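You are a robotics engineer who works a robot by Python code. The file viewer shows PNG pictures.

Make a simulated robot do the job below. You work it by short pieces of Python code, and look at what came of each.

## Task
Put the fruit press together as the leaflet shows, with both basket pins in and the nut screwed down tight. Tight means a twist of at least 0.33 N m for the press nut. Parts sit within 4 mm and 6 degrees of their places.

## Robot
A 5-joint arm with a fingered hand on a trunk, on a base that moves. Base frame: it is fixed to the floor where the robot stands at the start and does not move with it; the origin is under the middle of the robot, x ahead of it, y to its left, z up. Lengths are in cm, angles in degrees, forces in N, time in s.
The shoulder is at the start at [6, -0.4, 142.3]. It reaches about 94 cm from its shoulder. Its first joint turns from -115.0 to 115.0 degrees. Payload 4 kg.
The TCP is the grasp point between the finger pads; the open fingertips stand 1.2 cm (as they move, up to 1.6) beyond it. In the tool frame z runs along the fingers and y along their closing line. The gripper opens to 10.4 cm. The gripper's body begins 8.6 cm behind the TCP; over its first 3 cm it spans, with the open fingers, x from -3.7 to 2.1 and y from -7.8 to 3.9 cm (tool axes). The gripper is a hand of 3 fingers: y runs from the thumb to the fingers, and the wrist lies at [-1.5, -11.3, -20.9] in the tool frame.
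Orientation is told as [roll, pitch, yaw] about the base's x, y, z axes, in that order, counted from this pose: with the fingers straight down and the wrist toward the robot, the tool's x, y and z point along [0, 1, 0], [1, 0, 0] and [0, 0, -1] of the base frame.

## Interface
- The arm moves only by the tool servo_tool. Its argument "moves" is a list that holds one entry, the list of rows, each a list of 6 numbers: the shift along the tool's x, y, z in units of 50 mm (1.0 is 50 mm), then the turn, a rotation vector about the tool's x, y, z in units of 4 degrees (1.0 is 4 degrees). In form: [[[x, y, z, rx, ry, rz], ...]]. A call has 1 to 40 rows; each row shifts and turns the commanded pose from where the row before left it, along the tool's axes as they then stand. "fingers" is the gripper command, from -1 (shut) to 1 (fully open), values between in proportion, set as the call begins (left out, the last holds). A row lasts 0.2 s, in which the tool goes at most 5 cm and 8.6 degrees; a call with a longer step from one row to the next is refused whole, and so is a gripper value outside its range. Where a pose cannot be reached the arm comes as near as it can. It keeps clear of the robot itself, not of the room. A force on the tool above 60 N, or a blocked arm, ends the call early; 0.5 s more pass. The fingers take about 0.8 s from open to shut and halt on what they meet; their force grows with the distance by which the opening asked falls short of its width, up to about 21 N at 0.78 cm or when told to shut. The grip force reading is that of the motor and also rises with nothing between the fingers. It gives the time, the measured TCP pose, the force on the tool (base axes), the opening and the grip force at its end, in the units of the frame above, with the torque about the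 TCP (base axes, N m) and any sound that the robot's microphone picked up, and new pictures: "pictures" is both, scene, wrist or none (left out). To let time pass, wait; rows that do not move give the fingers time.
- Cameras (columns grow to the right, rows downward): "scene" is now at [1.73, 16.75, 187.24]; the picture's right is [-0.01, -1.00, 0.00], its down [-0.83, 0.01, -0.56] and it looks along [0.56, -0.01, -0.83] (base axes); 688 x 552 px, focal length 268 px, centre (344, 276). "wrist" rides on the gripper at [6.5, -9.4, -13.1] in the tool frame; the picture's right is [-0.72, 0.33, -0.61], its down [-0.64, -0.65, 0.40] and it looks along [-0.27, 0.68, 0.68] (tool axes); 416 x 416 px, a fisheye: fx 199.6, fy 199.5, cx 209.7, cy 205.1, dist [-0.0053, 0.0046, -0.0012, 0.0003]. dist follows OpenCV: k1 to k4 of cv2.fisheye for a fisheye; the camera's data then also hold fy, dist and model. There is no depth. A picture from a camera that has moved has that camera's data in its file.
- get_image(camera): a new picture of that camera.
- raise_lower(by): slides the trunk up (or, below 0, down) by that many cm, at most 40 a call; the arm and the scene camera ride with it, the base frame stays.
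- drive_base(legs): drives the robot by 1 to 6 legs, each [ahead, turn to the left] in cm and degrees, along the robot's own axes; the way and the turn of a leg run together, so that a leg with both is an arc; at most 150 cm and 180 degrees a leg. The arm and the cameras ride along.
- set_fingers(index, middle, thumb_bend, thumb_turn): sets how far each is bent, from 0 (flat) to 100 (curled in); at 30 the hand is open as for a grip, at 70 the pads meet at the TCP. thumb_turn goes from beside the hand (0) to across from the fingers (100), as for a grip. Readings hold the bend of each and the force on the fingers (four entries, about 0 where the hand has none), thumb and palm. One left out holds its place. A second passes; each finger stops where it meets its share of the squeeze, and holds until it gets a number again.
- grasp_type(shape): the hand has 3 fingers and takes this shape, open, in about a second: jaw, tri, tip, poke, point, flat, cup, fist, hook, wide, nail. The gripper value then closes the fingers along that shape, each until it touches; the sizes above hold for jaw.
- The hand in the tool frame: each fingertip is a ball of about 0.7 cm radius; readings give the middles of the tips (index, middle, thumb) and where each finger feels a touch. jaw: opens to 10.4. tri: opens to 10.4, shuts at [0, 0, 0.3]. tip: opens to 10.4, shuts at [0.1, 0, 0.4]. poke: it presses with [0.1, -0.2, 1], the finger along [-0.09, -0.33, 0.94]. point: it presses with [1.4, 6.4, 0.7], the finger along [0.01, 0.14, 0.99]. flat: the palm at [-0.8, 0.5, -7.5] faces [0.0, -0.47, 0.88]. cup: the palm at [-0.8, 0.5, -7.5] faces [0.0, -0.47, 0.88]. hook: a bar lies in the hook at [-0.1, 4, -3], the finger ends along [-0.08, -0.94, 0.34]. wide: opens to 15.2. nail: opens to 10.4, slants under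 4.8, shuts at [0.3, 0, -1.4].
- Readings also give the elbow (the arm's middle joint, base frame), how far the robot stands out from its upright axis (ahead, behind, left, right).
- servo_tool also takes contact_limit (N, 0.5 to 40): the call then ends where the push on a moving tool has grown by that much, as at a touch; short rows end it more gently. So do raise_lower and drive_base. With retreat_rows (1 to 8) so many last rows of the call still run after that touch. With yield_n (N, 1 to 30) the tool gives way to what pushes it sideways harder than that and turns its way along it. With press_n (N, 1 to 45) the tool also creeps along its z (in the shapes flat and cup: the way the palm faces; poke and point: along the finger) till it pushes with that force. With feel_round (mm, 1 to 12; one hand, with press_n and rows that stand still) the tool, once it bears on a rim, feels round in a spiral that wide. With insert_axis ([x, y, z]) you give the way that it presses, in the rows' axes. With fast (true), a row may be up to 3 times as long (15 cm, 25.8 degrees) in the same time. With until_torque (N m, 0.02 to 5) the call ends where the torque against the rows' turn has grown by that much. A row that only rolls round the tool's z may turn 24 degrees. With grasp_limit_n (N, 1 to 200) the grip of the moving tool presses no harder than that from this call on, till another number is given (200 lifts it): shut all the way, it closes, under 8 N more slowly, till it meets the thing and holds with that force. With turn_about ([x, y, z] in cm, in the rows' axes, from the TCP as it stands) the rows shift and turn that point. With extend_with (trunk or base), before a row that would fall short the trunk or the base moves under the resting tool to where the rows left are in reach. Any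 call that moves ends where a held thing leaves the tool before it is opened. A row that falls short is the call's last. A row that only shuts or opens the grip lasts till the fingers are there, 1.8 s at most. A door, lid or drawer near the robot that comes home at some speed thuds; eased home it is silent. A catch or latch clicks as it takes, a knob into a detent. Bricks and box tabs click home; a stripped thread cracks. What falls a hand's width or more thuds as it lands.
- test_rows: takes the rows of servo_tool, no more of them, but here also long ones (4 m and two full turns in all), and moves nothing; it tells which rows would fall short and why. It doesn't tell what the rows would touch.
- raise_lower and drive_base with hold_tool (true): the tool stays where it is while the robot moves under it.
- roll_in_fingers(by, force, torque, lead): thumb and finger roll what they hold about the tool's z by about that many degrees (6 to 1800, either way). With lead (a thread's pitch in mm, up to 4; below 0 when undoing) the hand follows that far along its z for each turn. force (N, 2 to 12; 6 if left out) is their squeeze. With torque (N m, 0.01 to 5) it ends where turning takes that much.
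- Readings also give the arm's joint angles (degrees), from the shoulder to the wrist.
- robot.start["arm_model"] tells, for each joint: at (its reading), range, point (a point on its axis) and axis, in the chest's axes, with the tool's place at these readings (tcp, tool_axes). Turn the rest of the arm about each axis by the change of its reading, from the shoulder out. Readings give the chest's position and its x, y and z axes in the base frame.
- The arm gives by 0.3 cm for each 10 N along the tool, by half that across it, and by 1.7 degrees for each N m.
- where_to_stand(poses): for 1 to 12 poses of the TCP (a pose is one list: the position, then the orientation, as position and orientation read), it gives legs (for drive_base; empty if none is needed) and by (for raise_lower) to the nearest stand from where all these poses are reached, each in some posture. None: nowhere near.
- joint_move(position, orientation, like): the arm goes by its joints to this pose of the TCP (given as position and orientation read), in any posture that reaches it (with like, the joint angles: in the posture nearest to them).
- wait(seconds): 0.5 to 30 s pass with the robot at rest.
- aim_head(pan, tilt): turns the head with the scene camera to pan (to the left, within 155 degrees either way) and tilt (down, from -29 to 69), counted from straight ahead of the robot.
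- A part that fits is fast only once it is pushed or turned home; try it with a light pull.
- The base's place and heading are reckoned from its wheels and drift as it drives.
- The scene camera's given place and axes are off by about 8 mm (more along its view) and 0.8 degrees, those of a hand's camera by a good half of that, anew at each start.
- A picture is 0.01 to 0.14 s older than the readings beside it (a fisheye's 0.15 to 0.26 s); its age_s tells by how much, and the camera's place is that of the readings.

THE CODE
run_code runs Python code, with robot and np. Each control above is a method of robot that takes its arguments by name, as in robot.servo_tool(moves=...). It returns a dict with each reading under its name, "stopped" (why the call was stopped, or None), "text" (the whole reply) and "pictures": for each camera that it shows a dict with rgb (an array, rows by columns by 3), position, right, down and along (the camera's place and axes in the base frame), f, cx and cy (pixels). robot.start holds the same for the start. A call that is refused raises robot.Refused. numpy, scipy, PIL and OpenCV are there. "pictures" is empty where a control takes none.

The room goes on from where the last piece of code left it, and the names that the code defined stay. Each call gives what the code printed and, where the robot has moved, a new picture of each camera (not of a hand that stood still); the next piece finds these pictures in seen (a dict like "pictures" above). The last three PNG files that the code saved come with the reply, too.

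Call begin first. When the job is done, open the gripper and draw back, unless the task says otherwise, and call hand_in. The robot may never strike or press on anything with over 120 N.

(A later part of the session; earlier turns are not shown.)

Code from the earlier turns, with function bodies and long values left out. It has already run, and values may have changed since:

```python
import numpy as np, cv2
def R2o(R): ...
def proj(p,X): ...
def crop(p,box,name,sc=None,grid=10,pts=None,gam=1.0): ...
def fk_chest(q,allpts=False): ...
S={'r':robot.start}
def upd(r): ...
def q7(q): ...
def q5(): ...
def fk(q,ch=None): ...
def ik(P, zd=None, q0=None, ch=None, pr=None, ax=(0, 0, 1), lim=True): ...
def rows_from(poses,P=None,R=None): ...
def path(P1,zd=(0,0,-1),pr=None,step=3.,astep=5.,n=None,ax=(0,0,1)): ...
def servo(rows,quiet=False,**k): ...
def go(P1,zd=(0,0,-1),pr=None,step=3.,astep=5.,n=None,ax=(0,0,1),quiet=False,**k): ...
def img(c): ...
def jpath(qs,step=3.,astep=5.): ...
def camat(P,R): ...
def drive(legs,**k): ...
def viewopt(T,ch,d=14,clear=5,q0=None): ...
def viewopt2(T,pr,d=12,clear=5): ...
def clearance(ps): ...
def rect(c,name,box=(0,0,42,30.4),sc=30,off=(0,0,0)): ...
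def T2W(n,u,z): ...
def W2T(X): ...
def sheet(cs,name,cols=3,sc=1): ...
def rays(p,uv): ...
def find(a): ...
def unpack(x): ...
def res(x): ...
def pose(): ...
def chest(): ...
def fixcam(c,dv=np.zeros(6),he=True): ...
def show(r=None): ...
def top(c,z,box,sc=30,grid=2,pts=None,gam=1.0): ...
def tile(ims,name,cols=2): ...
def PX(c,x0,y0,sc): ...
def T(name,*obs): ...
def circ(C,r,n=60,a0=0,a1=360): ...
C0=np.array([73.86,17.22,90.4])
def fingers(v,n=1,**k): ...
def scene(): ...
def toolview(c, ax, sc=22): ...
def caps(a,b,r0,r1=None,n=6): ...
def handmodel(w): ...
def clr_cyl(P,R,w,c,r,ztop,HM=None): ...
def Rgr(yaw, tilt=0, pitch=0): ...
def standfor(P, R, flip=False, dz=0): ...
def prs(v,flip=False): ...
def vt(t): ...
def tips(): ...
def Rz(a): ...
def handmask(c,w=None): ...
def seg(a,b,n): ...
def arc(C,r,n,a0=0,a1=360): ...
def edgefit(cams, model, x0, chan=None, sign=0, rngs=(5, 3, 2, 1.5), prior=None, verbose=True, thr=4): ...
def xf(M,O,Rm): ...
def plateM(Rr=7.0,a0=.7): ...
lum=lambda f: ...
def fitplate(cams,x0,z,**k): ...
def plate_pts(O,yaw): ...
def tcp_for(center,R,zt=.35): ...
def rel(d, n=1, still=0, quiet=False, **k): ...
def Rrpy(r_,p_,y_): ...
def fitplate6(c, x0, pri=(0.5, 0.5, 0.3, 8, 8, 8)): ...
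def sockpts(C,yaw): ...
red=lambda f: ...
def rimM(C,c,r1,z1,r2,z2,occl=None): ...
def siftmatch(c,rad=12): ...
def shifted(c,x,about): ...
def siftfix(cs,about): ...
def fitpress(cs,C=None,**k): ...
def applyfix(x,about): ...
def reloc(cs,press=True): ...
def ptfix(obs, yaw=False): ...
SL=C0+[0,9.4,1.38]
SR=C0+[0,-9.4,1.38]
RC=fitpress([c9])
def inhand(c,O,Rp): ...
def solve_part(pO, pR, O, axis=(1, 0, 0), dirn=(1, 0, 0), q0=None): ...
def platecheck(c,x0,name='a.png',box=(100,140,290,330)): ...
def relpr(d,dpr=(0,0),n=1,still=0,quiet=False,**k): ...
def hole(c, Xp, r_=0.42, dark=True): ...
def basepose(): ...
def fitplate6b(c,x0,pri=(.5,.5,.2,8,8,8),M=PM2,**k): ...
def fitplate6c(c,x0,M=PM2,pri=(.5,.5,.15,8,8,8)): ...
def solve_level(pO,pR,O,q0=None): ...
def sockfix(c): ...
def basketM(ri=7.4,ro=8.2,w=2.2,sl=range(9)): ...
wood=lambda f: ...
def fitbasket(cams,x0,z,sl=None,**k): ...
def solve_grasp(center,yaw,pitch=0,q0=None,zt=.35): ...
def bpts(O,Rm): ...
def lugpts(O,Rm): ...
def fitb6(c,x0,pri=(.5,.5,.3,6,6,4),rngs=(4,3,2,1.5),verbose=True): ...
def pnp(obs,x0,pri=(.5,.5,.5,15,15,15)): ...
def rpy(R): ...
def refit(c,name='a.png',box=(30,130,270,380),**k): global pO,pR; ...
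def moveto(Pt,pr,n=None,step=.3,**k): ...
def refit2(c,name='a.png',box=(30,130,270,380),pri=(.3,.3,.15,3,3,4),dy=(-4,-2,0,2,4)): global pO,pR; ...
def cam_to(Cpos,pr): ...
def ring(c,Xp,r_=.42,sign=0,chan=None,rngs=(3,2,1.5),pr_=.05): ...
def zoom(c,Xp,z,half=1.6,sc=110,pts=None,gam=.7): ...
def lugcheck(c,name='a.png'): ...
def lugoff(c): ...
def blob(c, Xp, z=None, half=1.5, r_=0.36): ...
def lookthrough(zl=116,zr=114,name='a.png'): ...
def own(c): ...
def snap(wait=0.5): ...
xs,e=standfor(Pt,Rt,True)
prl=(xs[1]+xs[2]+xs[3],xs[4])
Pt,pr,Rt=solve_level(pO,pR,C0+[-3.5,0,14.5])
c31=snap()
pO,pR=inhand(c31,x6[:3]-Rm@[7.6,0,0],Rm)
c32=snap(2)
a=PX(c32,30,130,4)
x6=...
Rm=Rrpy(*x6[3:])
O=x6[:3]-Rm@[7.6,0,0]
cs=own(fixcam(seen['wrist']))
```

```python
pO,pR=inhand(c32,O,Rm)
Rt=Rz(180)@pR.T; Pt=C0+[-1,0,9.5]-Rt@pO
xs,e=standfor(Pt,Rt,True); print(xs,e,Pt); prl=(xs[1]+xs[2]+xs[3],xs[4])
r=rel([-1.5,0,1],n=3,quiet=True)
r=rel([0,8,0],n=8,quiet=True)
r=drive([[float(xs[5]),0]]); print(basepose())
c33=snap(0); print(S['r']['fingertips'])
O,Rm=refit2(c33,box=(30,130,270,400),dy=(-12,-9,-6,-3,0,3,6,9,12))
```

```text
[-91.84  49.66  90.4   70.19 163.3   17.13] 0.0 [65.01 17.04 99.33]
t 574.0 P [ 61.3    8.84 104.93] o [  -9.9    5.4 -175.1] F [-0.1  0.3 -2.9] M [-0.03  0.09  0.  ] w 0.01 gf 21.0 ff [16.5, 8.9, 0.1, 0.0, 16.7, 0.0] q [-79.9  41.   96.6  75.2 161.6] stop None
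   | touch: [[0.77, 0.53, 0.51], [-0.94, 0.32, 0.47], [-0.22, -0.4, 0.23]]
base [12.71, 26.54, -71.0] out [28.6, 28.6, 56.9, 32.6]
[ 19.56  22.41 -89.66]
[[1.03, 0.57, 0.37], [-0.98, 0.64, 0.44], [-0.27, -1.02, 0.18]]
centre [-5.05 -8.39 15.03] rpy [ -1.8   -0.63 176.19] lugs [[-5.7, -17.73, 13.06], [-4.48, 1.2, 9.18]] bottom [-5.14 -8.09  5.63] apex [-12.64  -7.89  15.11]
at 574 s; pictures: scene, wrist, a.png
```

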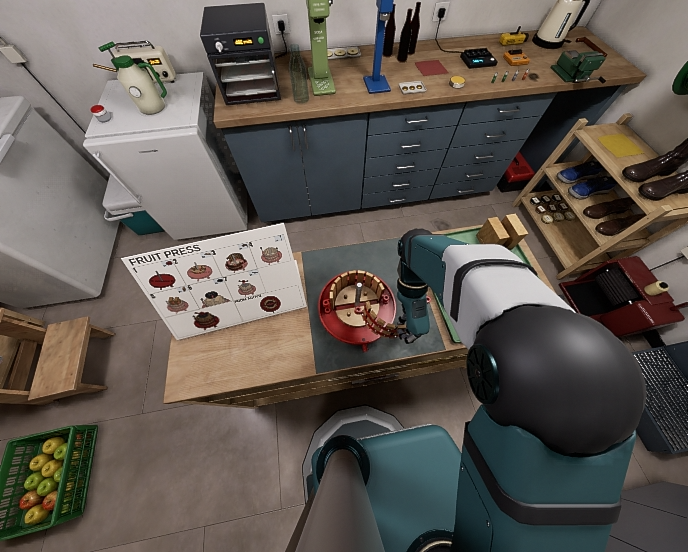

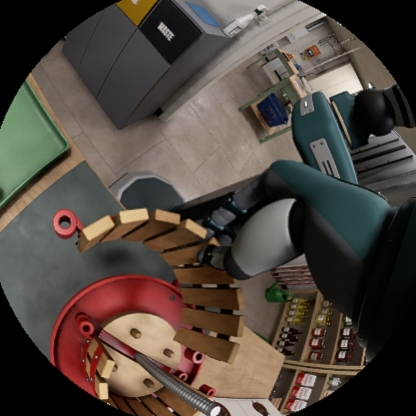

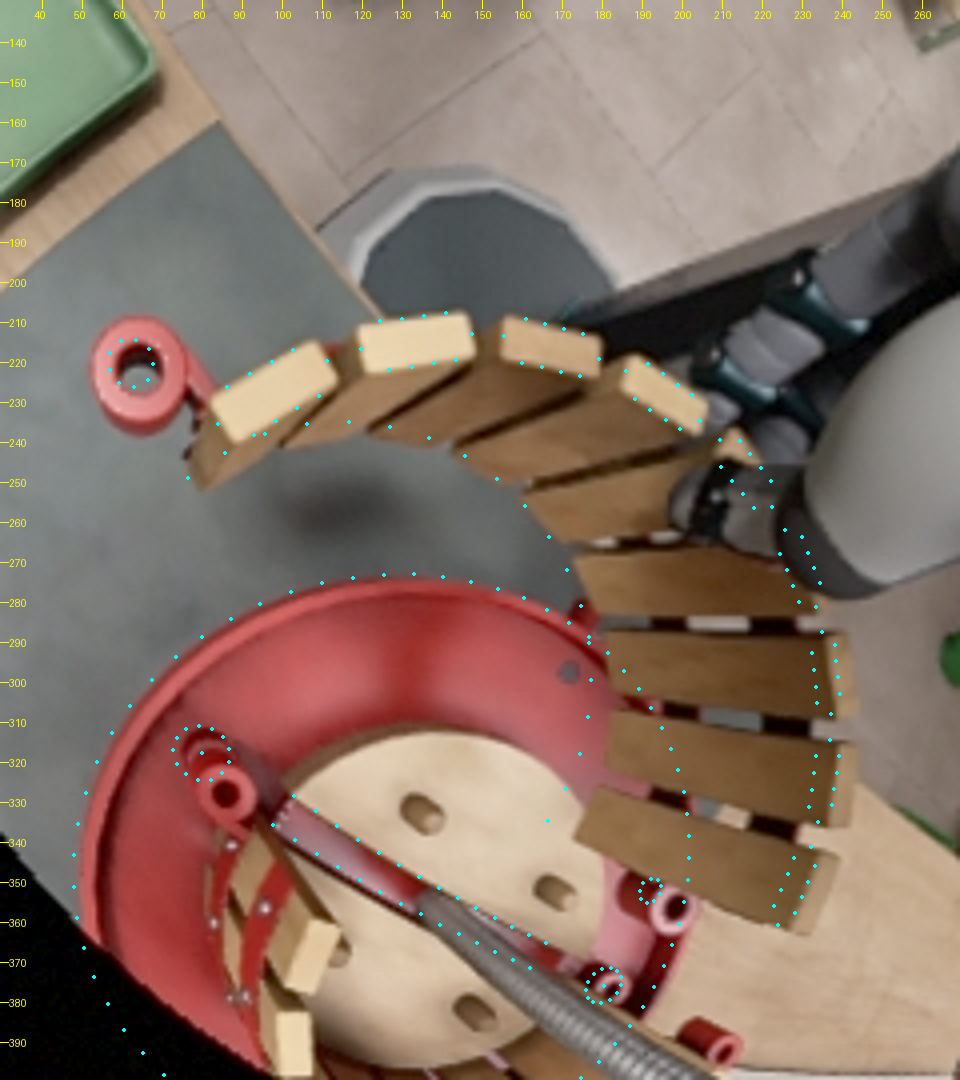

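```python
a=PX(c33,30,130,4)
x6=pnp([(a(138,368),[0,9.42,-1.67]),(a(237,443),Rz(80)@[7.2,1.02,0]),(a(338,380),Rz(80)@[7.2,-1.02,0]),(a(416,343),Rz(60)@[7.6,0,0]),(a(551,346),Rz(40)@[7.6,0,0]),(a(664,395),Rz(20)@[7.6,0,0]),(a(676,908),[0,-9.42,-6.15]),(a(574,836),Rz(-80)@[7.2,-1.02,-9.4]),(a(813,893),Rz(-80)@[7.6,0,0]),(a(203,490),Rz(80)@[7.2,1.02,-9.4])],np.array([*(c33['P']+[0,0,.6]),0,0,176]),pri=(.4,.4,.3,10,10,20))
Rm=Rrpy(*x6[3:]); O=x6[:3]-Rm@[7.6,0,0]; print(O-C0,lugpts(O,Rm)-C0); pO,pR=inhand(c33,O,Rm)
print('press',fitplate([c33],[73.86,17.2,180],92.2,rngs=(5,3,2))[:2]-C0[:2],blob(c33,SL)-SL[:2],blob(c33,np.array([SR[0],SR[1],93.75]))-SR[:2])
Pt,pr,Rt=solve_level(pO,pR,C0+[-2.8,0,12.5]); 
```

```text
pnp [ 61.17   9.34 105.66  -5.82  -0.71 175.62] 0.9
[-5.11 -8.46 15.17] [[ -5.84 -17.64  12.55]
 [ -4.41   1.51  10.01]]
fit [ 74.02  17.74 180.23] n [69] med px 0.1
press [0.16 0.52] [0.09 0.59] [0.29 0.74]
q [-91.8   45.64  93.05  73.37 172.43] P [ 63.46  16.86 102.27] part rpy [ -0.    0.  178.4] res 0.0
at 574 s; pictures: none, as the robot has not moved
```

```python
applyfix([-.15,-.55,0],C0)
Pt,pr,Rt=solve_level(pO,pR,C0+[-2.8,0,12.6]); pr=(pr[0],min(pr[1],170.8))
q,e=ik(Pt,pr=pr); Rt=fk(q)[1]; Pt=C0+[-2.8,0,12.6]-Rt@pO; print(rpy(Rt@pR))
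r=go(Pt+[-.7,0,2.3],pr=pr,step=1.2,astep=2.5,quiet=True)
r=go(Pt,pr=pr,step=.8,quiet=True)
c34=snap(0); print(S['r']['fingertips'])
O,Rm=refit2(c34,box=(30,130,270,400),dy=(-9,-6,-3,0,3,6,9),pri=(.3,.3,.15,4,3,4))
```

```text
q [-92.4   45.73  92.65  73.68 172.43] P [ 63.47  16.78 102.37] part rpy [ -0.   0. 179.] res 0.0
[  -0.87   -0.05 -179.75]
[[0.43, 0.58, 0.39], [-0.84, 0.63, 0.39], [0.02, -1.02, 0.3]]
centre [-2.7  -1.44 12.44] rpy [ -0.83  -1.05 166.8 ] lugs [[-4.88, -10.58, 10.63], [-0.64, 7.84, 6.42]] bottom [-2.84 -1.27  3.04] apex [-10.1    0.3   12.58]
at 578 s; pictures: scene, wrist, a.png
```

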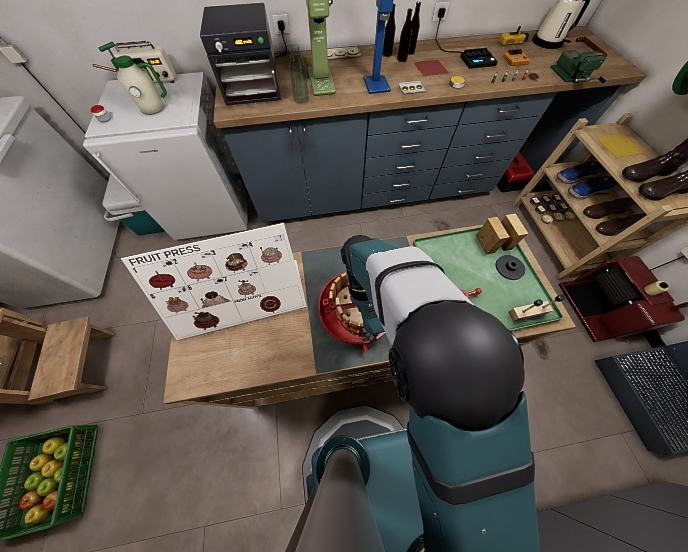

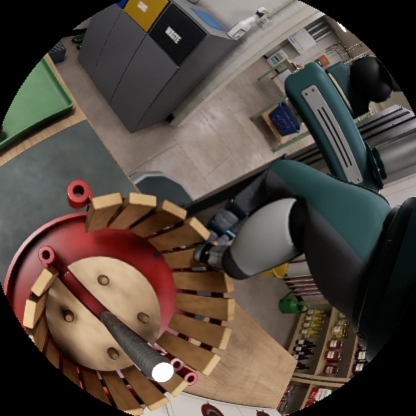

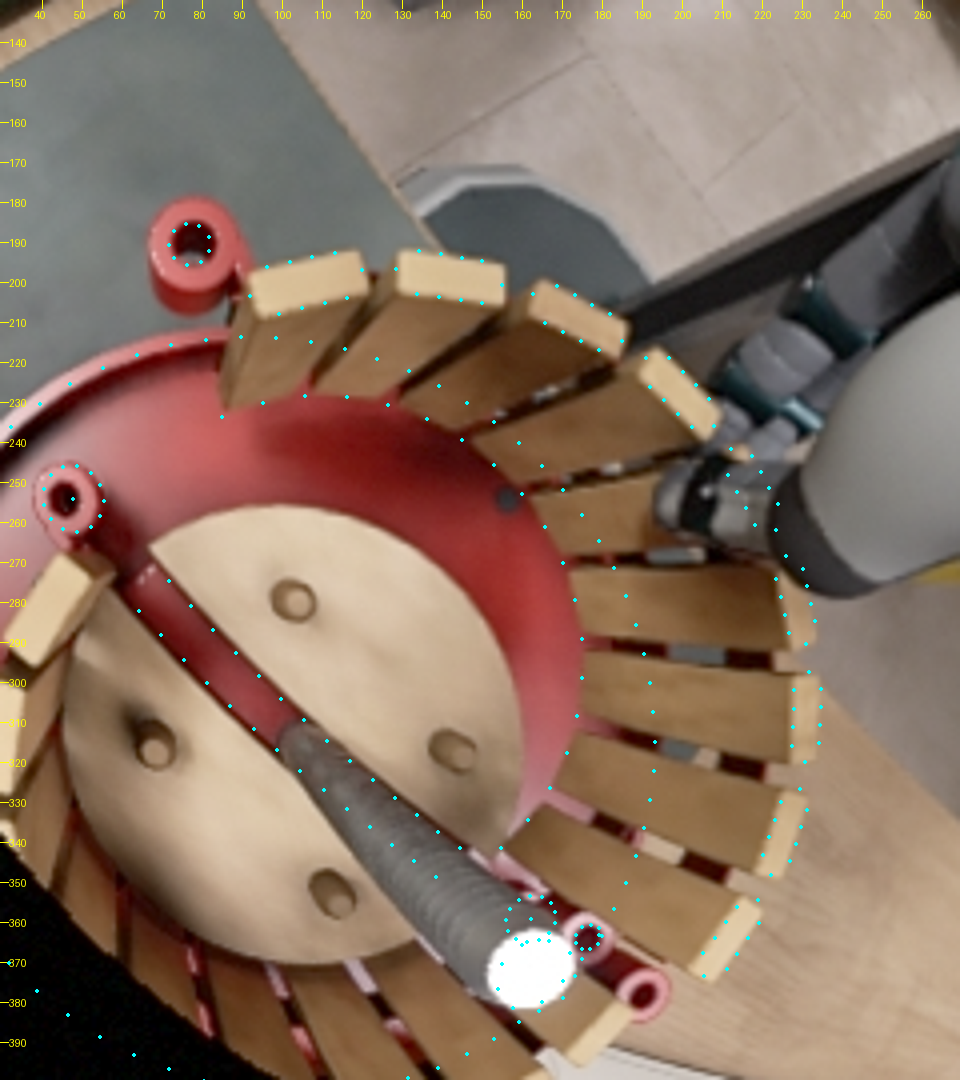

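```python
def relpath(ds,step=.4,still=0,**k):
    q=q5(); P0,R0_=fk(q); pr=(q[1]+q[2]+q[3],q[4]); out=[]; P=P0.copy()
    for d in ds:
        d=np.array(d,float); n=int(max(1,np.ceil(np.linalg.norm(d)/step)))
        for i in range(n):
            P=P+d/n; q,e=ik(P,pr=pr,q0=q); out.append((P,fk(q)[1]))
    return servo(rows_from(out,P0,R0_)+[[0]*6]*still,**k)
r=relpath([[-.25,0,-.7],[0,1.65,0],[0,0,-2.7]],step=.45,contact_limit=4)
c35=snap(0); print(S['r']['fingertips'])
O,Rm=refit2(c35,box=(30,130,270,400),dy=(-3,0,3,6,9,12),pri=(.3,.3,.15,4,3,4))
```

```text
t 580.2 P [ 63.18  18.26 100.53] o [  -4.8    5.4 -168.3] F [-0.2  0.3 -1. ] M [-0.02  0.05 -0.01] w 0.02 gf 20.8 ff [22.1, 9.2, 0.0, 0.1, 18.7, 0.0] q [-94.2  47.7  92.6  71.6 170.8] stop stopped in row 10: the force on the tool changed by as much as was asked; the commanded pose now lies on the row's line, as far along as the tool got
   | touch: [[0.34, 0.42, 0.35], [-0.98, 0.09, 0.49], [-0.25, -0.62, 0.15]]
   | stopped in row 10: the force on the tool changed by as much as was asked; the commanded pose now lies on the row's line, as far along as the tool got
[[0.32, 0.51, 0.35], [-1.12, 0.41, 0.33], [-0.2, -1.12, 0.31]]
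centre [-2.76  0.98 10.45] rpy [ -3.75  -3.16 172.66] lugs [[-4.07, -8.22, 8.17], [-1.81, 10.74, 4.94]] bottom [-3.2   1.66  1.09] apex [-10.29   1.95  10.87]
at 580 s; pictures: scene, wrist, a.png
```

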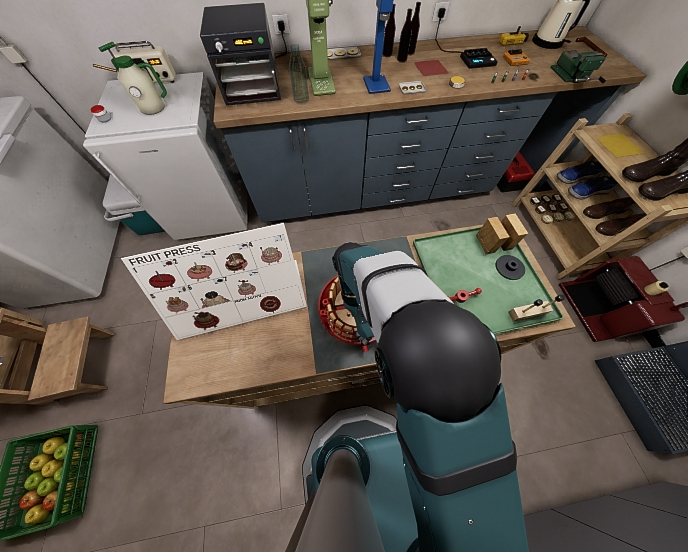

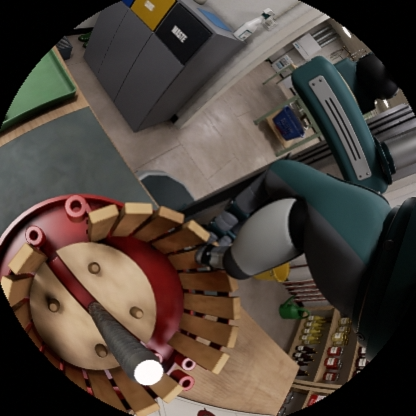

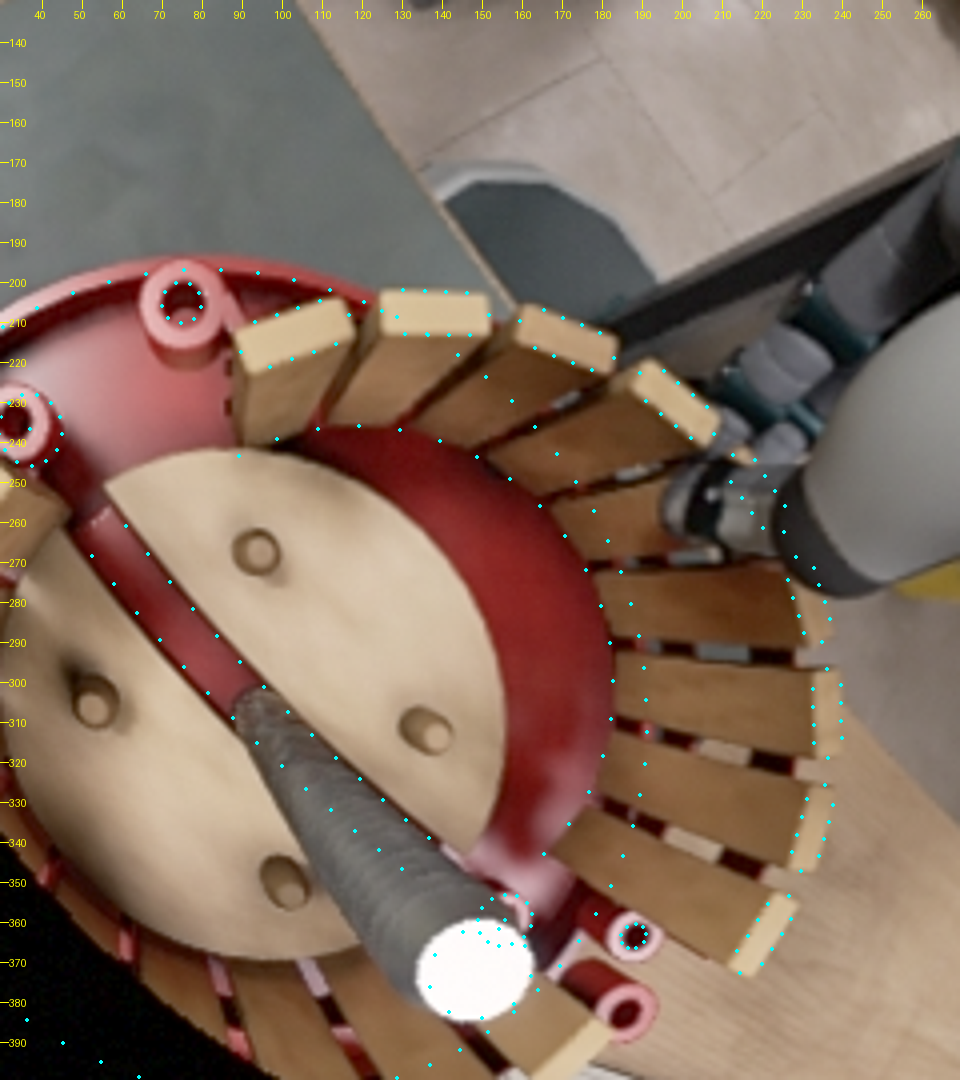

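```python
r=relpath([[0,0,.3],[.75,-1.15,0],[0,0,-2.0]],step=.4,contact_limit=4)
c36=snap(0); print(S['r']['fingertips'])
O,Rm=refit2(c36,box=(30,130,270,400),dy=(-6,-3,0,3,6,9),pri=(.3,.3,.15,4,3,4))
```

```text
t 582.7 P [64.11 17.11 99.42] o [  -5.     5.1 -169.7] F [-0.1 -0.5 -1.8] M [0.   0.07 0.  ] w 0.05 gf 20.8 ff [23.4, 11.4, 0.0, 0.1, 18.6, 0.0] q [-92.6  49.9  90.3  71.8 170.6] stop stopped in row 10: the force on the tool changed by as much as was asked; the commanded pose now lies on the row's line, as far along as the tool got
   | touch: [[0.98, 0.37, 0.3], [-1.04, 0.43, 0.46], [-0.01, -0.47, 0.16]]
   | stopped in row 10: the force on the tool changed by as much as was asked; the commanded pose now lies on the row's line, as far along as the tool got
[[0.89, 0.35, 0.4], [-0.97, 0.71, 0.46], [-0.15, -0.88, 0.21]]
centre [-2.23  1.3   9.78] rpy [  -1.06   -1.01 -176.78] lugs [[-1.73, -8.07, 7.94], [-2.87, 10.81, 3.81]] bottom [-2.4   1.47  0.39] apex [-9.82  0.87  9.92]
at 583 s; pictures: scene, wrist, a.png
```

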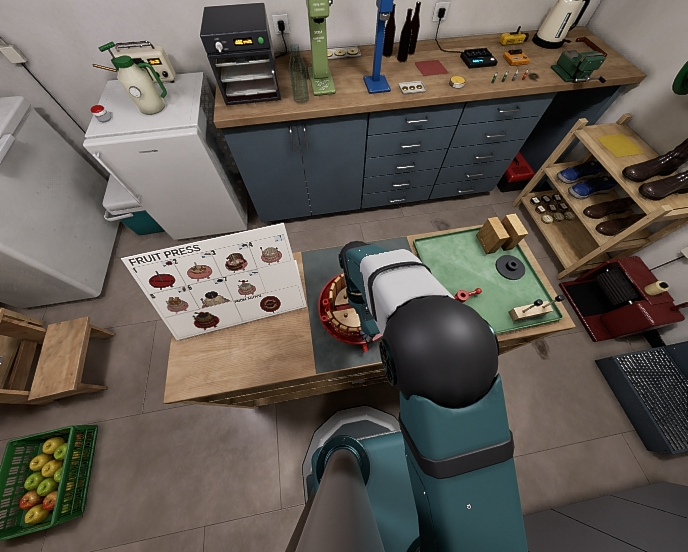

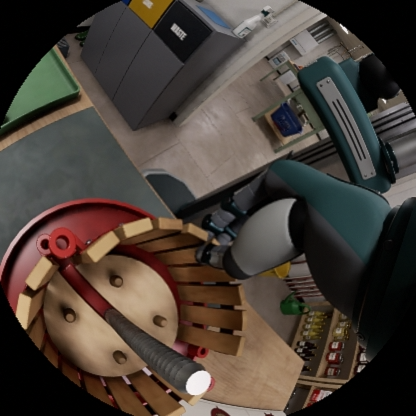

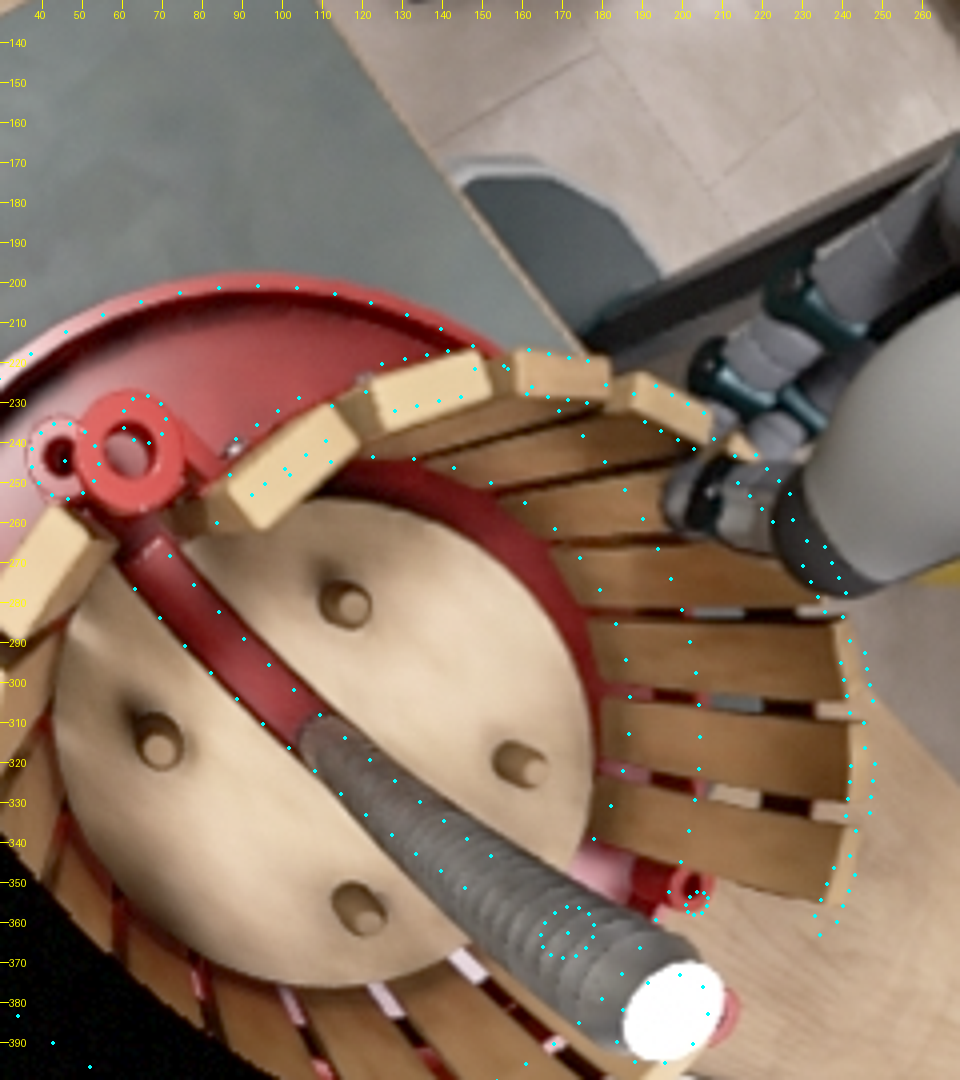

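```python
r=rel([0,0,-.2],n=1,quiet=True)
r=fingers(-.5,n=3); show()
r=rel([0,0,3],n=5,contact_limit=3,quiet=True); r=rel([-1,-3,12],n=6,quiet=True)
r=go([70,4,116],pr=(150,0),astep=8,quiet=True)
r=go([81,10,112],pr=(150,0),quiet=True); c37=snap()
def survey(c,name='a.png',xb=(0,0,0),xf0=(0,0,180),pf=(0,0,180),pb=(0,0,0),rn=(5,3,2,1.5),box=None):
    off=fitpress([c],verbose=False)-RC+[0,.1]; C=C0[:2]+off; print('press',off); out=[]
    for nm,fn,x0,z in (('back half',fitbasket,xb,99.9),('front half',fitbasket,xf0,99.9),('front plate',fitplate,pf,92.2),('back plate',fitplate,pb,92.2)):
        x=fn([c],[C[0]+x0[0],C[1]+x0[1],x0[2]],z,rngs=rn,verbose=False); out.append(x); print(nm,x[:2]-C,round(x[2],1))
    pts=np.vstack([bpts([*out[0][:2],99.9],Rz(out[0][2])),bpts([*out[1][:2],99.9],Rz(out[1][2])),plate_pts([*out[2][:2],92.2],out[2][2]),plate_pts([*out[3][:2],92.2],out[3][2])])
    u,v=proj(c,C0+[0,0,5]); crop(c,box or (u-90,v-90,u+90,v+90),name,pts=proj(c,pts),gam=.7); return out
o=survey(c37,xf0=(-2.2,1.2,184),pf=(-.2,1,180),rn=(8,5,3,2,1.5))
```

```text
t 585.9 P [64.   16.99 99.22] o [  -5.     5.2 -169.7] F [-0.2  0.7 -1.1] M [0.   0.03 0.01] w 2.7 gf 0.1 ff [0.7, 0.1, 0.1, 0.0, 0.0, 0.1] q [-92.5  50.   90.6  71.4 170.6] stop None
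   | mean force: [-0.15, 0.0, -0.08]
   | touch: [[0.65, 1.39, 0.41], -, -]
press [ 0.11 -0.24]
back half [0.08 0.14] 0.0
front half [-3.   -0.09] 177.8
front plate [0.07 0.84] 180.1
back plate [-0.11 -0.05] -0.1
at 598 s; pictures: scene, wrist, a.png
```

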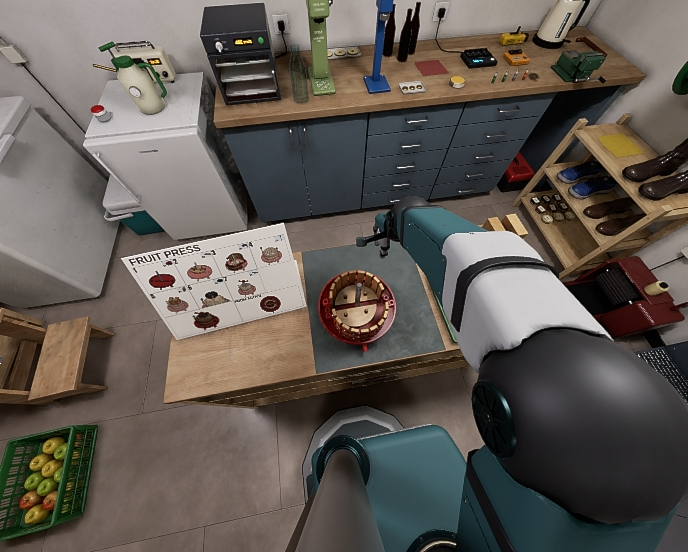

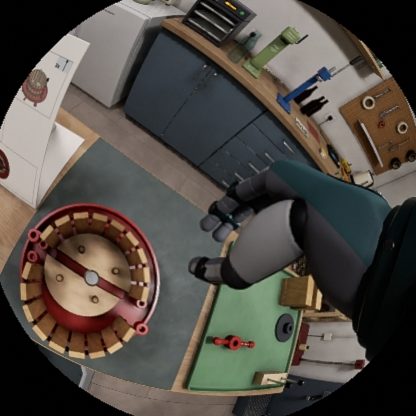

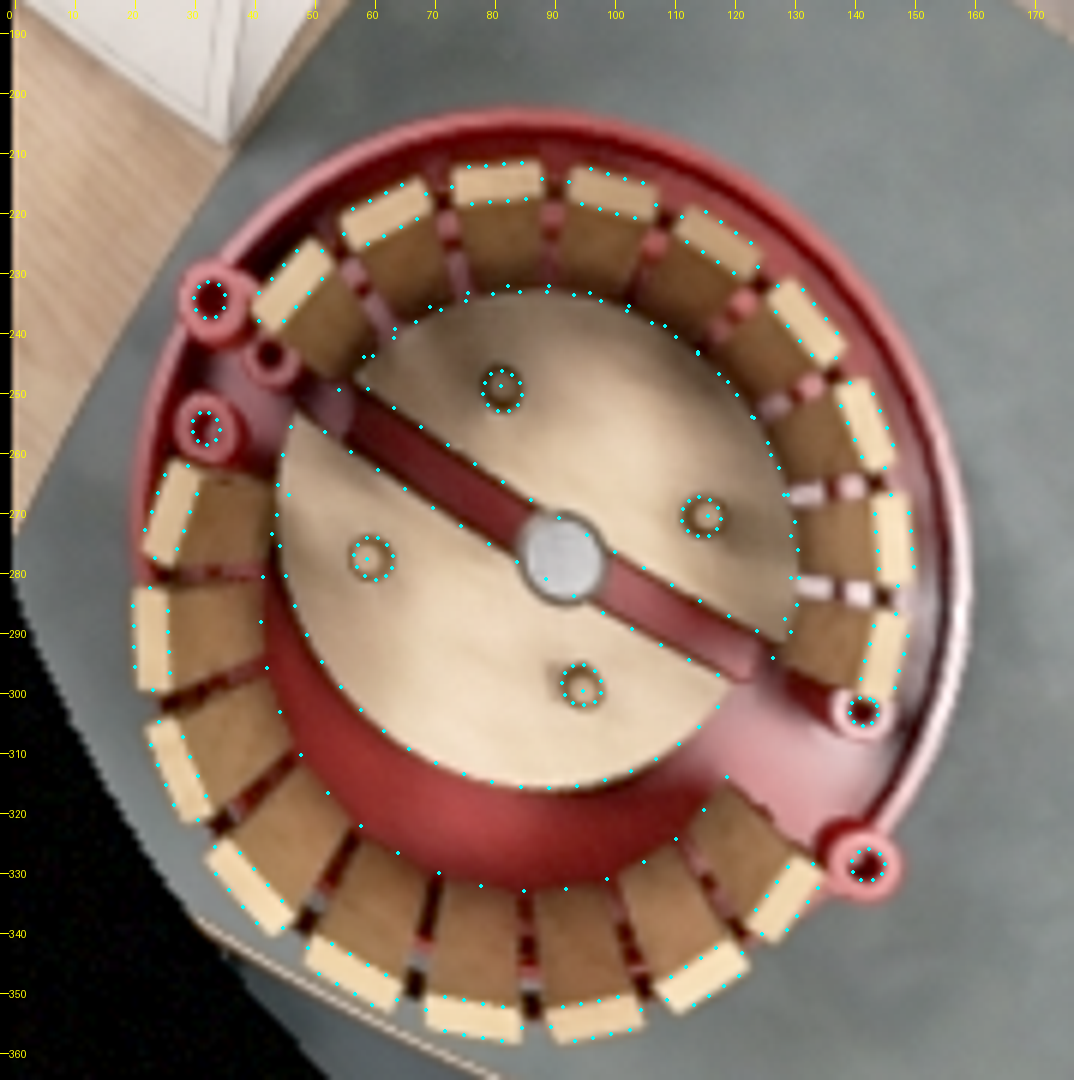

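```python
applyfix([-.11,.24,0],C0)
from scipy.spatial import cKDTree
def basket_cloud(x):
    L=[]
    for a_ in range(-80,81,20):
        L.append(np.array([[rr,b_,z] for rr in (7.2,8.0) for b_ in np.linspace(-1.02,1.02,6) for z in np.linspace(0,-9.4,24)])@Rz(a_).T)
    for b_,z0 in ((9.42,-1.67),(-9.42,-6.15)):
        for z in np.linspace(z0,z0-1.8,5): L.append(circ([0,b_,z],.92,12))
    return np.vstack(L)@Rz(x[2]).T+[C0[0]+x[0],C0[1]+x[1],99.9]
SPc=np.vstack([circ(C0+[0,0,z],.7,10) for z in np.linspace(1,16.15,40)])
def handtip(w):
    H=handmodel(w); H=H[~((np.abs(H[:,0]+.88)<.01)&(H[:,2]>-7.1))]; H[(np.abs(H[:,0]-.88)<.01)&(H[:,2]>-4),0]=.15
    return np.vstack([H,caps((-.9,2.8,-7),(-.9,3.0,-3.6),.95,.95,3),caps((-.9,3.0,-3.6),(-.9,-.4,-4.7),.95,.8,4)])
def clr(P,R,H,cloud):
    d,i=cKDTree(cloud).query(P+H[:,:3]@R.T); d=d-H[:,3]; k=d.argmin(); return round(d[k],2),H[k,:3].round(1).tolist()
cl=np.vstack([basket_cloud([.05,.12,0]),basket_cloud([-3,-.1,177.8])])
for yaw in (10,0,-10):
    for tl in (0,4,8):
        print(yaw,tl,[(clr(C0+[-2.93,uu,3.1],Rgr(yaw,tl),handtip(2.3),cl),clr(C0+[-2.93,uu,3.1],Rgr(yaw,tl),handtip(2.3),SPc)) for uu in (4.04,3.2)])
```

```text
10 0 [((np.float64(0.87), [0.9, 3.5, -4.7]), (np.float64(1.06), [-1.5, 1.4, -8.1])), ((np.float64(1.7), [0.9, 3.5, -4.7]), (np.float64(0.3), [-1.4, 2.6, -7.3]))]
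10 4 [((np.float64(0.57), [0.9, 3.5, -4.7]), (np.float64(1.62), [-1.5, 1.4, -8.1])), ((np.float64(1.27), [1.0, 2.6, -7.3]), (np.float64(0.82), [-1.4, 2.6, -7.3]))]
10 8 [((np.float64(0.23), [1.0, 2.6, -7.3]), (np.float64(2.17), [-1.4, 2.6, -7.3])), ((np.float64(0.85), [1.0, 2.6, -7.3]), (np.float64(1.34), [-1.4, 2.6, -7.3]))]
0 0 [((np.float64(0.74), [0.0, -2.7, -6.1]), (np.float64(0.7), [-1.4, 2.6, -7.3])), ((np.float64(1.43), [0.0, -2.8, -5.0]), (np.float64(-0.1), [-1.4, 2.6, -7.3]))]
0 4 [((np.float64(0.35), [0.0, -2.7, -6.1]), (np.float64(1.21), [-1.4, 2.6, -7.3])), ((np.float64(1.1), [0.0, -2.7, -6.1]), (np.float64(0.39), [-1.4, 2.6, -7.3]))]
0 8 [((np.float64(-0.01), [0.0, -2.7, -6.1]), (np.float64(1.72), [-1.4, 2.6, -7.3])), ((np.float64(0.69), [0.0, -2.5, -7.2]), (np.float64(0.9), [-1.4, 2.6, -7.3]))]
-10 0 [((np.float64(0.33), [0.0, -2.8, -5.0]), (np.float64(0.33), [-1.4, 2.6, -7.3])), ((np.float64(1.07), [0.0, -2.8, -5.0]), (np.float64(-0.49), [-1.4, 2.6, -7.3]))]
-10 4 [((np.float64(0.0), [0.0, -2.7, -6.1]), (np.float64(0.82), [-1.4, 2.6, -7.3])), ((np.float64(0.75), [0.0, -2.7, -6.1]), (np.float64(-0.01), [-1.4, 2.6, -7.3]))]
-10 8 [((np.float64(-0.32), [0.0, -2.7, -6.1]), (np.float64(1.3), [-1.4, 2.6, -7.3])), ((np.float64(0.42), [0.0, -2.7, -6.1]), (np.float64(0.49), [-1.4, 2.6, -7.3]))]
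at 598 s; pictures: none, as the robot has not moved
```

```python
upd(robot.grasp_type(shape='tip')); r=fingers(-.55)
PR4=prs(vt(4)); xf_=np.array([C0[0]+.07,C0[1]+.84,180.1])
peg=np.array([xf_[0],xf_[1],92.2])+Rz(xf_[2])@[3,-3.2,0]
q,e=ik(peg+[0,0,1.3],pr=PR4); Rg=fk(q)[1]; Pg=tcp_for(peg+[0,0,1.0],Rg); print(q,R2o(Rg),[(clr(Pg+[0,0,dz],Rg,handtip(2.3),cl)[0],clr(Pg+[0,0,dz],Rg,handtip(2.3),SPc)[0]) for dz in (0,2,4,6,8,10)])
r=go(Pg+[0,0,18],pr=PR4,quiet=True); r=go(Pg+[0,0,8],pr=PR4,step=1.5,quiet=True); c38=snap()
xf_=fitplate([c38],xf_,92.2,rngs=(2.5,2,1.5)); print(fitpress([c38])-RC)
crop(c38,(70,150,270,350),'a.png',pts=proj(c38,np.vstack([c38['tips'],plate_pts([*xf_[:2],92.2],xf_[2]),sockpts(C0,0)])),gam=.7)
```

```text
[-94.35  47.11 117.43 -21.72  -6.64] [-4.01  0.01 10.  ] [(np.float64(0.55), np.float64(1.64)), (np.float64(0.58), np.float64(1.64)), (np.float64(1.49), np.float64(1.63)), (np.float64(1.93), np.float64(1.69)), (np.float64(2.59), np.float64(2.31)), (np.float64(3.8), np.float64(2.37))]
fit [ 74.04  18.2  180.33] n [60] med px 0.15
fit [74.34 17.84] n [22] med px 0.32
[0.56 0.49]
at 605 s; pictures: scene, wrist, a.png
```

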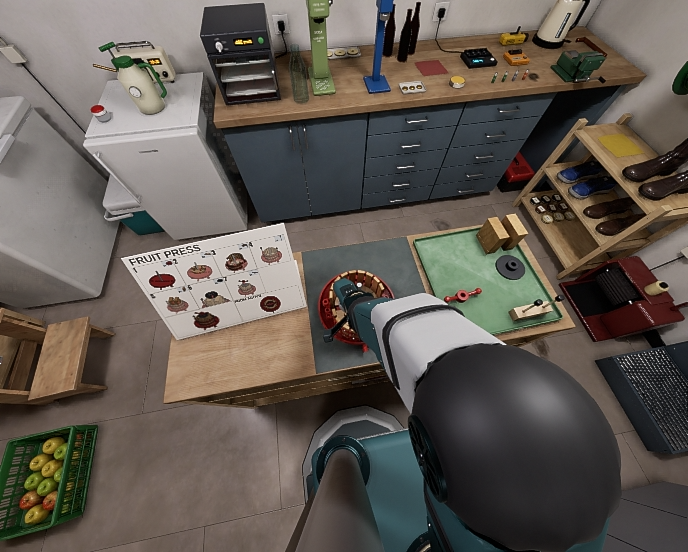

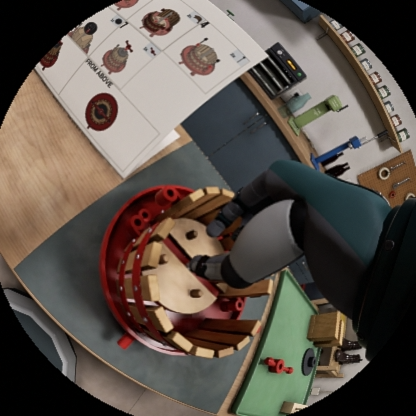

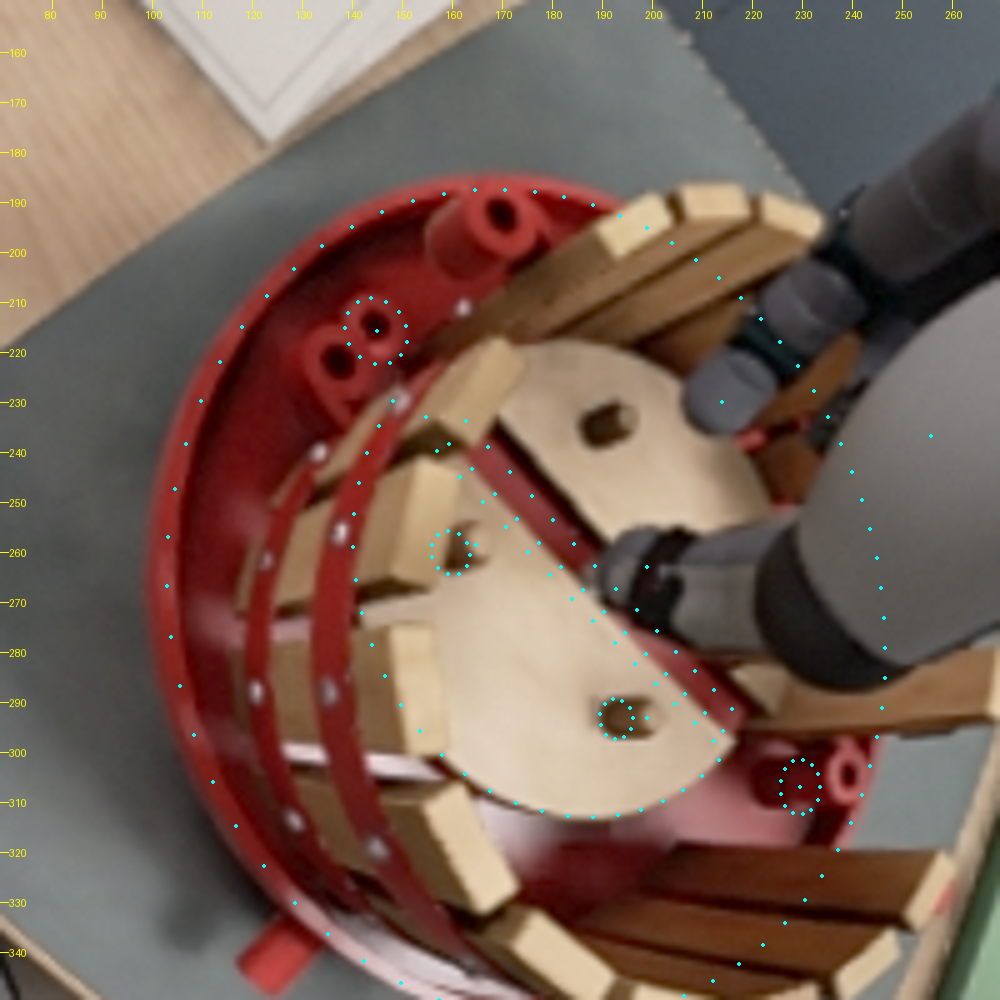

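```python
peg=np.array([xf_[0],xf_[1],92.2])+Rz(xf_[2])@[3,-3.2,0]; Pg=tcp_for(peg+[0,0,1.0],c38['R']); d=Pg-c38['P']; print(d)
assert np.abs(d[:2]).max()<.5
r=rel([d[0],d[1],0],n=1,quiet=True)
r=rel([0,0,d[2]+1],n=14,contact_limit=2)
assert not r['stopped']
r=rel([0,0,-1.6],n=9,contact_limit=2)
r=fingers(-1,n=6,grasp_limit_n=7); show(); print(r['fingertips'])
r=relpr([-.03,-.84,0],(0,-.9),n=5,still=2,contact_limit=4)
r=fingers(-.6,n=2,grasp_limit_n=200)
r=rel([0,0.3,3],n=6,contact_limit=3,quiet=True); r=rel([0,0.3,15],n=10,quiet=True)
r=go([81,10,112],pr=(150,0),quiet=True); c39=snap()
o=survey(c39,xf0=(-3,-.1,177.8))
```

```text
[ 0.1  -0.09 -8.05]
t 609.3 P [70.88 21.32 94.54] o [-4.   0.2 10. ] F [0.2 1.2 0.3] M [ 0.   -0.02 -0.01] w 2.53 gf 0.1 ff [0.0, 0.0, 0.0, 0.0, 0.0, 0.1] q [-94.4  45.5 118.  -20.6  -6.7] stop None
t 611.2 P [70.85 21.4  93.61] o [-4.   0.2 10. ] F [0.  0.4 1.3] M [ 0.01 -0.03  0.01] w 2.51 gf 0.0 ff [0.8, 0.0, 0.0, 0.0, 0.0, 0.0] q [-94.5  47.1 117.3 -21.5  -6.7] stop stopped in row 7: the force on the tool changed by as much as was asked; the commanded pose now lies on the row's line, as far along as the tool got
   | touch: [[0.24, 2.06, 1.27], -, -]
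   | stopped in row 7: the force on the tool changed by as much as was asked; the commanded pose now lies on the row's line, as far along as the tool got
t 613.4 P [70.86 21.38 93.62] o [-4.   0.1 10. ] F [ 0.3 -0.5  0.6] M [-0.01 -0.03 -0.03] w 0.89 gf 6.5 ff [8.3, 0.1, 0.0, 0.1, 6.8, 0.0] q [-94.5  47.1 117.3 -21.5  -6.6] stop None
   | mean force: [0.25, -0.18, 1.55]
   | touch: [[0.15, 0.65, 0.61], -, [0.0, -0.86, 0.37]]
[[0.23, 1.02, 0.37], [-0.9, -0.26, -5.68], [0.01, -1.24, 0.31]]
t 615.0 P [70.78 20.57 93.57] o [-4.5  0.2 10. ] F [0.1 0.4 0.5] M [-0.04 -0.02  0.01] w 0.93 gf 7.4 ff [8.1, 0.0, 0.0, 0.1, 6.6, 0.0] q [-93.6  47.  117.6 -21.6  -7.6] stop None
   | mean force: [0.12, 0.15, 0.79]
   | touch: [[0.22, 0.55, 0.45], -, [-0.03, -0.68, 0.22]]
press [0.03 0.13]
back half [0.05 0.14] 0.0
front half [-3.02 -0.04] 178.1
front plate [-0.08 -0.  ] 181.2
back plate [-0.15 -0.06] -0.1
at 623 s; pictures: scene, wrist, a.png
```

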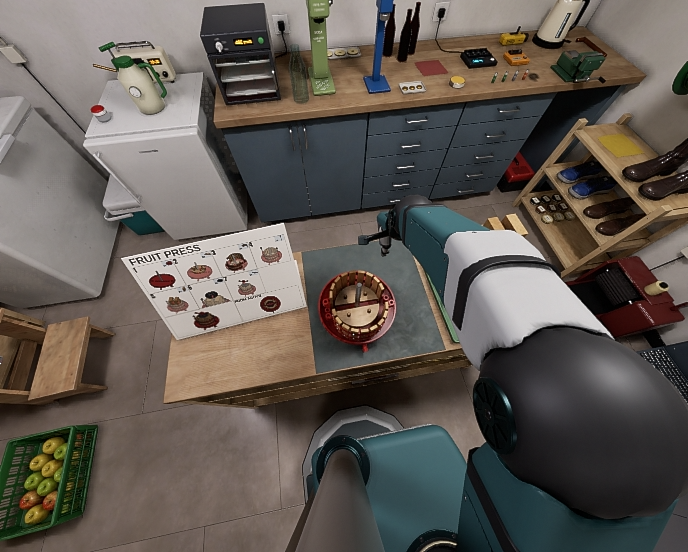

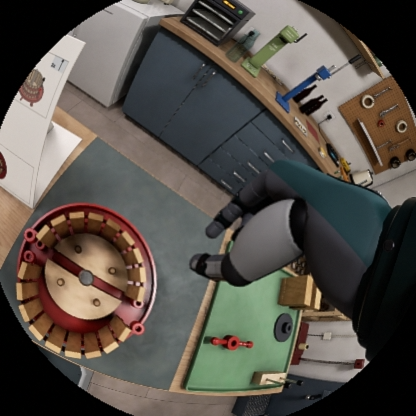

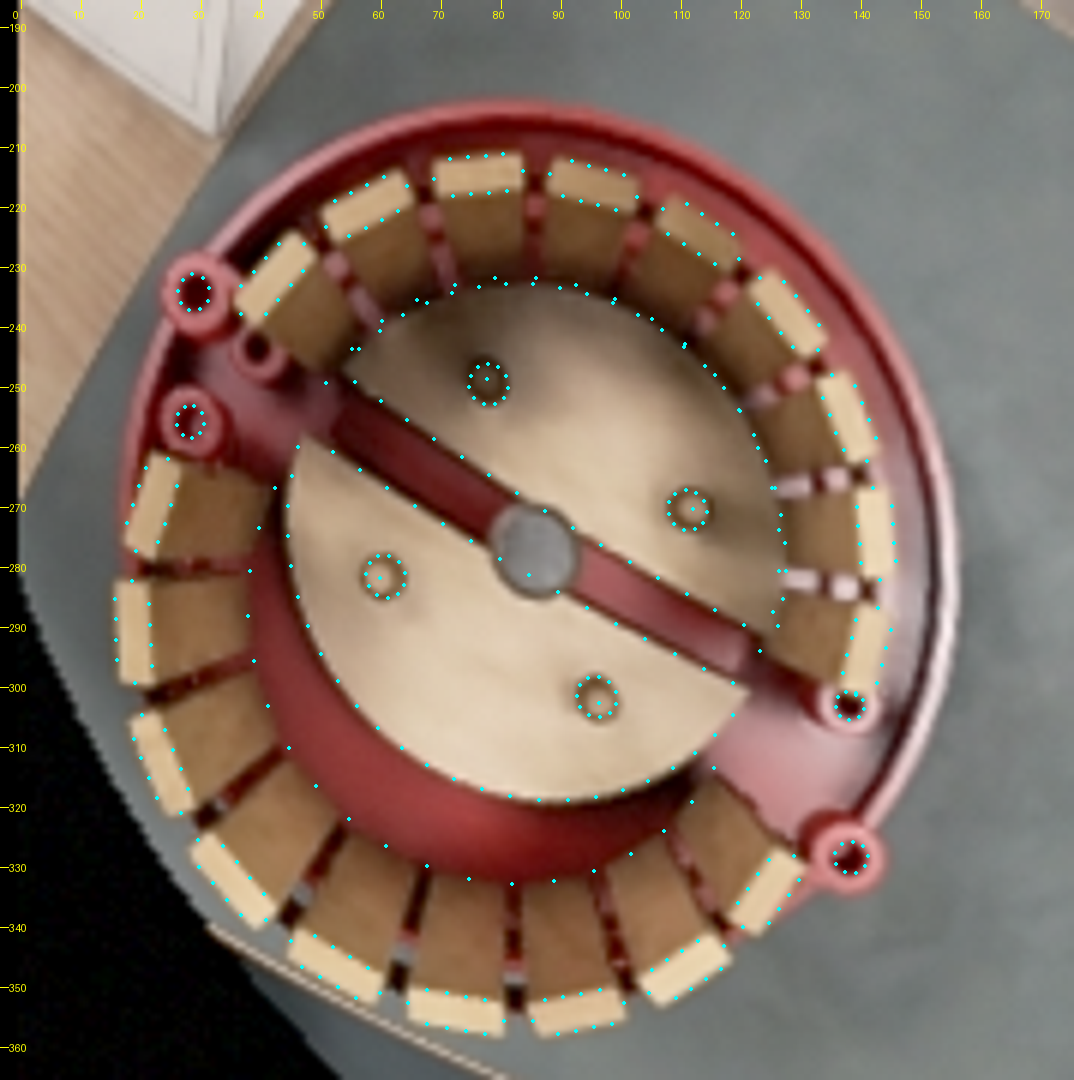

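```python
applyfix([-.03,-.13,0],C0)
r=fingers(-.5); tt=np.array(r['fingertips'][2])
PR0=(143,0)
q,e=ik(C0+[-10.5,-.4,9],pr=PR0); Rg=fk(q)[1]
Pg=C0+[-3.02-8.0-.7-.45,-.35,8.45]-Rg@tt; print(Pg,R2o(Rg),q)
r=go(Pg+[0,0,14],pr=PR0,quiet=True); r=go(Pg+[0,0,3],pr=PR0,step=1.5,quiet=True); r=go(Pg,pr=PR0,step=.5,contact_limit=2)
def halves(c,xf0,name='a.png',box=(90,120,330,380)):
    xb=fitbasket([c],[C0[0]+.05,C0[1]+.14,0],99.9,rngs=(3,2,1.5),verbose=False); x=fitbasket([c],[C0[0]+xf0[0],C0[1]+xf0[1],xf0[2]],99.9,verbose=False)
    off=xb[:2]-C0[:2]-[.05,.12]; res=np.array([*(x[:2]-C0[:2]-off),x[2]-xb[2]])
    L=lugpts([res[0],res[1],0],Rz(res[2]))[:,:2]-[[0,-9.42],[0,9.42]]
    print('back',xb[:2]-C0[:2],xb[2].round(1),'front',res,'right lug',L[0],'left lug',L[1])
    if name: crop(c,box,name,pts=proj(c,np.vstack([bpts([*xb[:2],99.9],Rz(xb[2])),bpts([*x[:2],99.9],Rz(x[2])),c['tips']])),gam=.7)
    return res
c40=snap(); xh=halves(c40,[-3.02,-.04,178.1]); print(c40['tips']-C0)
```

```text
[63.79 16.8  99.14] [ 0.    0.01 -0.79] [-88.86  32.1  135.29 -24.39  -0.  ]
t 629.9 P [63.64 16.85 99.02] o [ 0.2  0.  -1.1] F [ 0.3 -0.   0.6] M [-0.02  0.02  0.03] w 2.64 gf 0.1 ff [0.0, 0.1, 0.0, 0.0, 0.0, 0.0] q [-88.9  32.8 134.5 -24.3   0.3] stop None
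back [0.33 0.18] 0.3 front [ -3.2   -0.01 178.03] right lug [-3.52 -0.  ] left lug [-2.88 -0.01]
[[ -8.01  -0.46   8.37]
 [-10.37  -1.21  13.47]
 [-12.12  -0.33   8.51]]
at 630 s; pictures: scene, wrist, a.png
```

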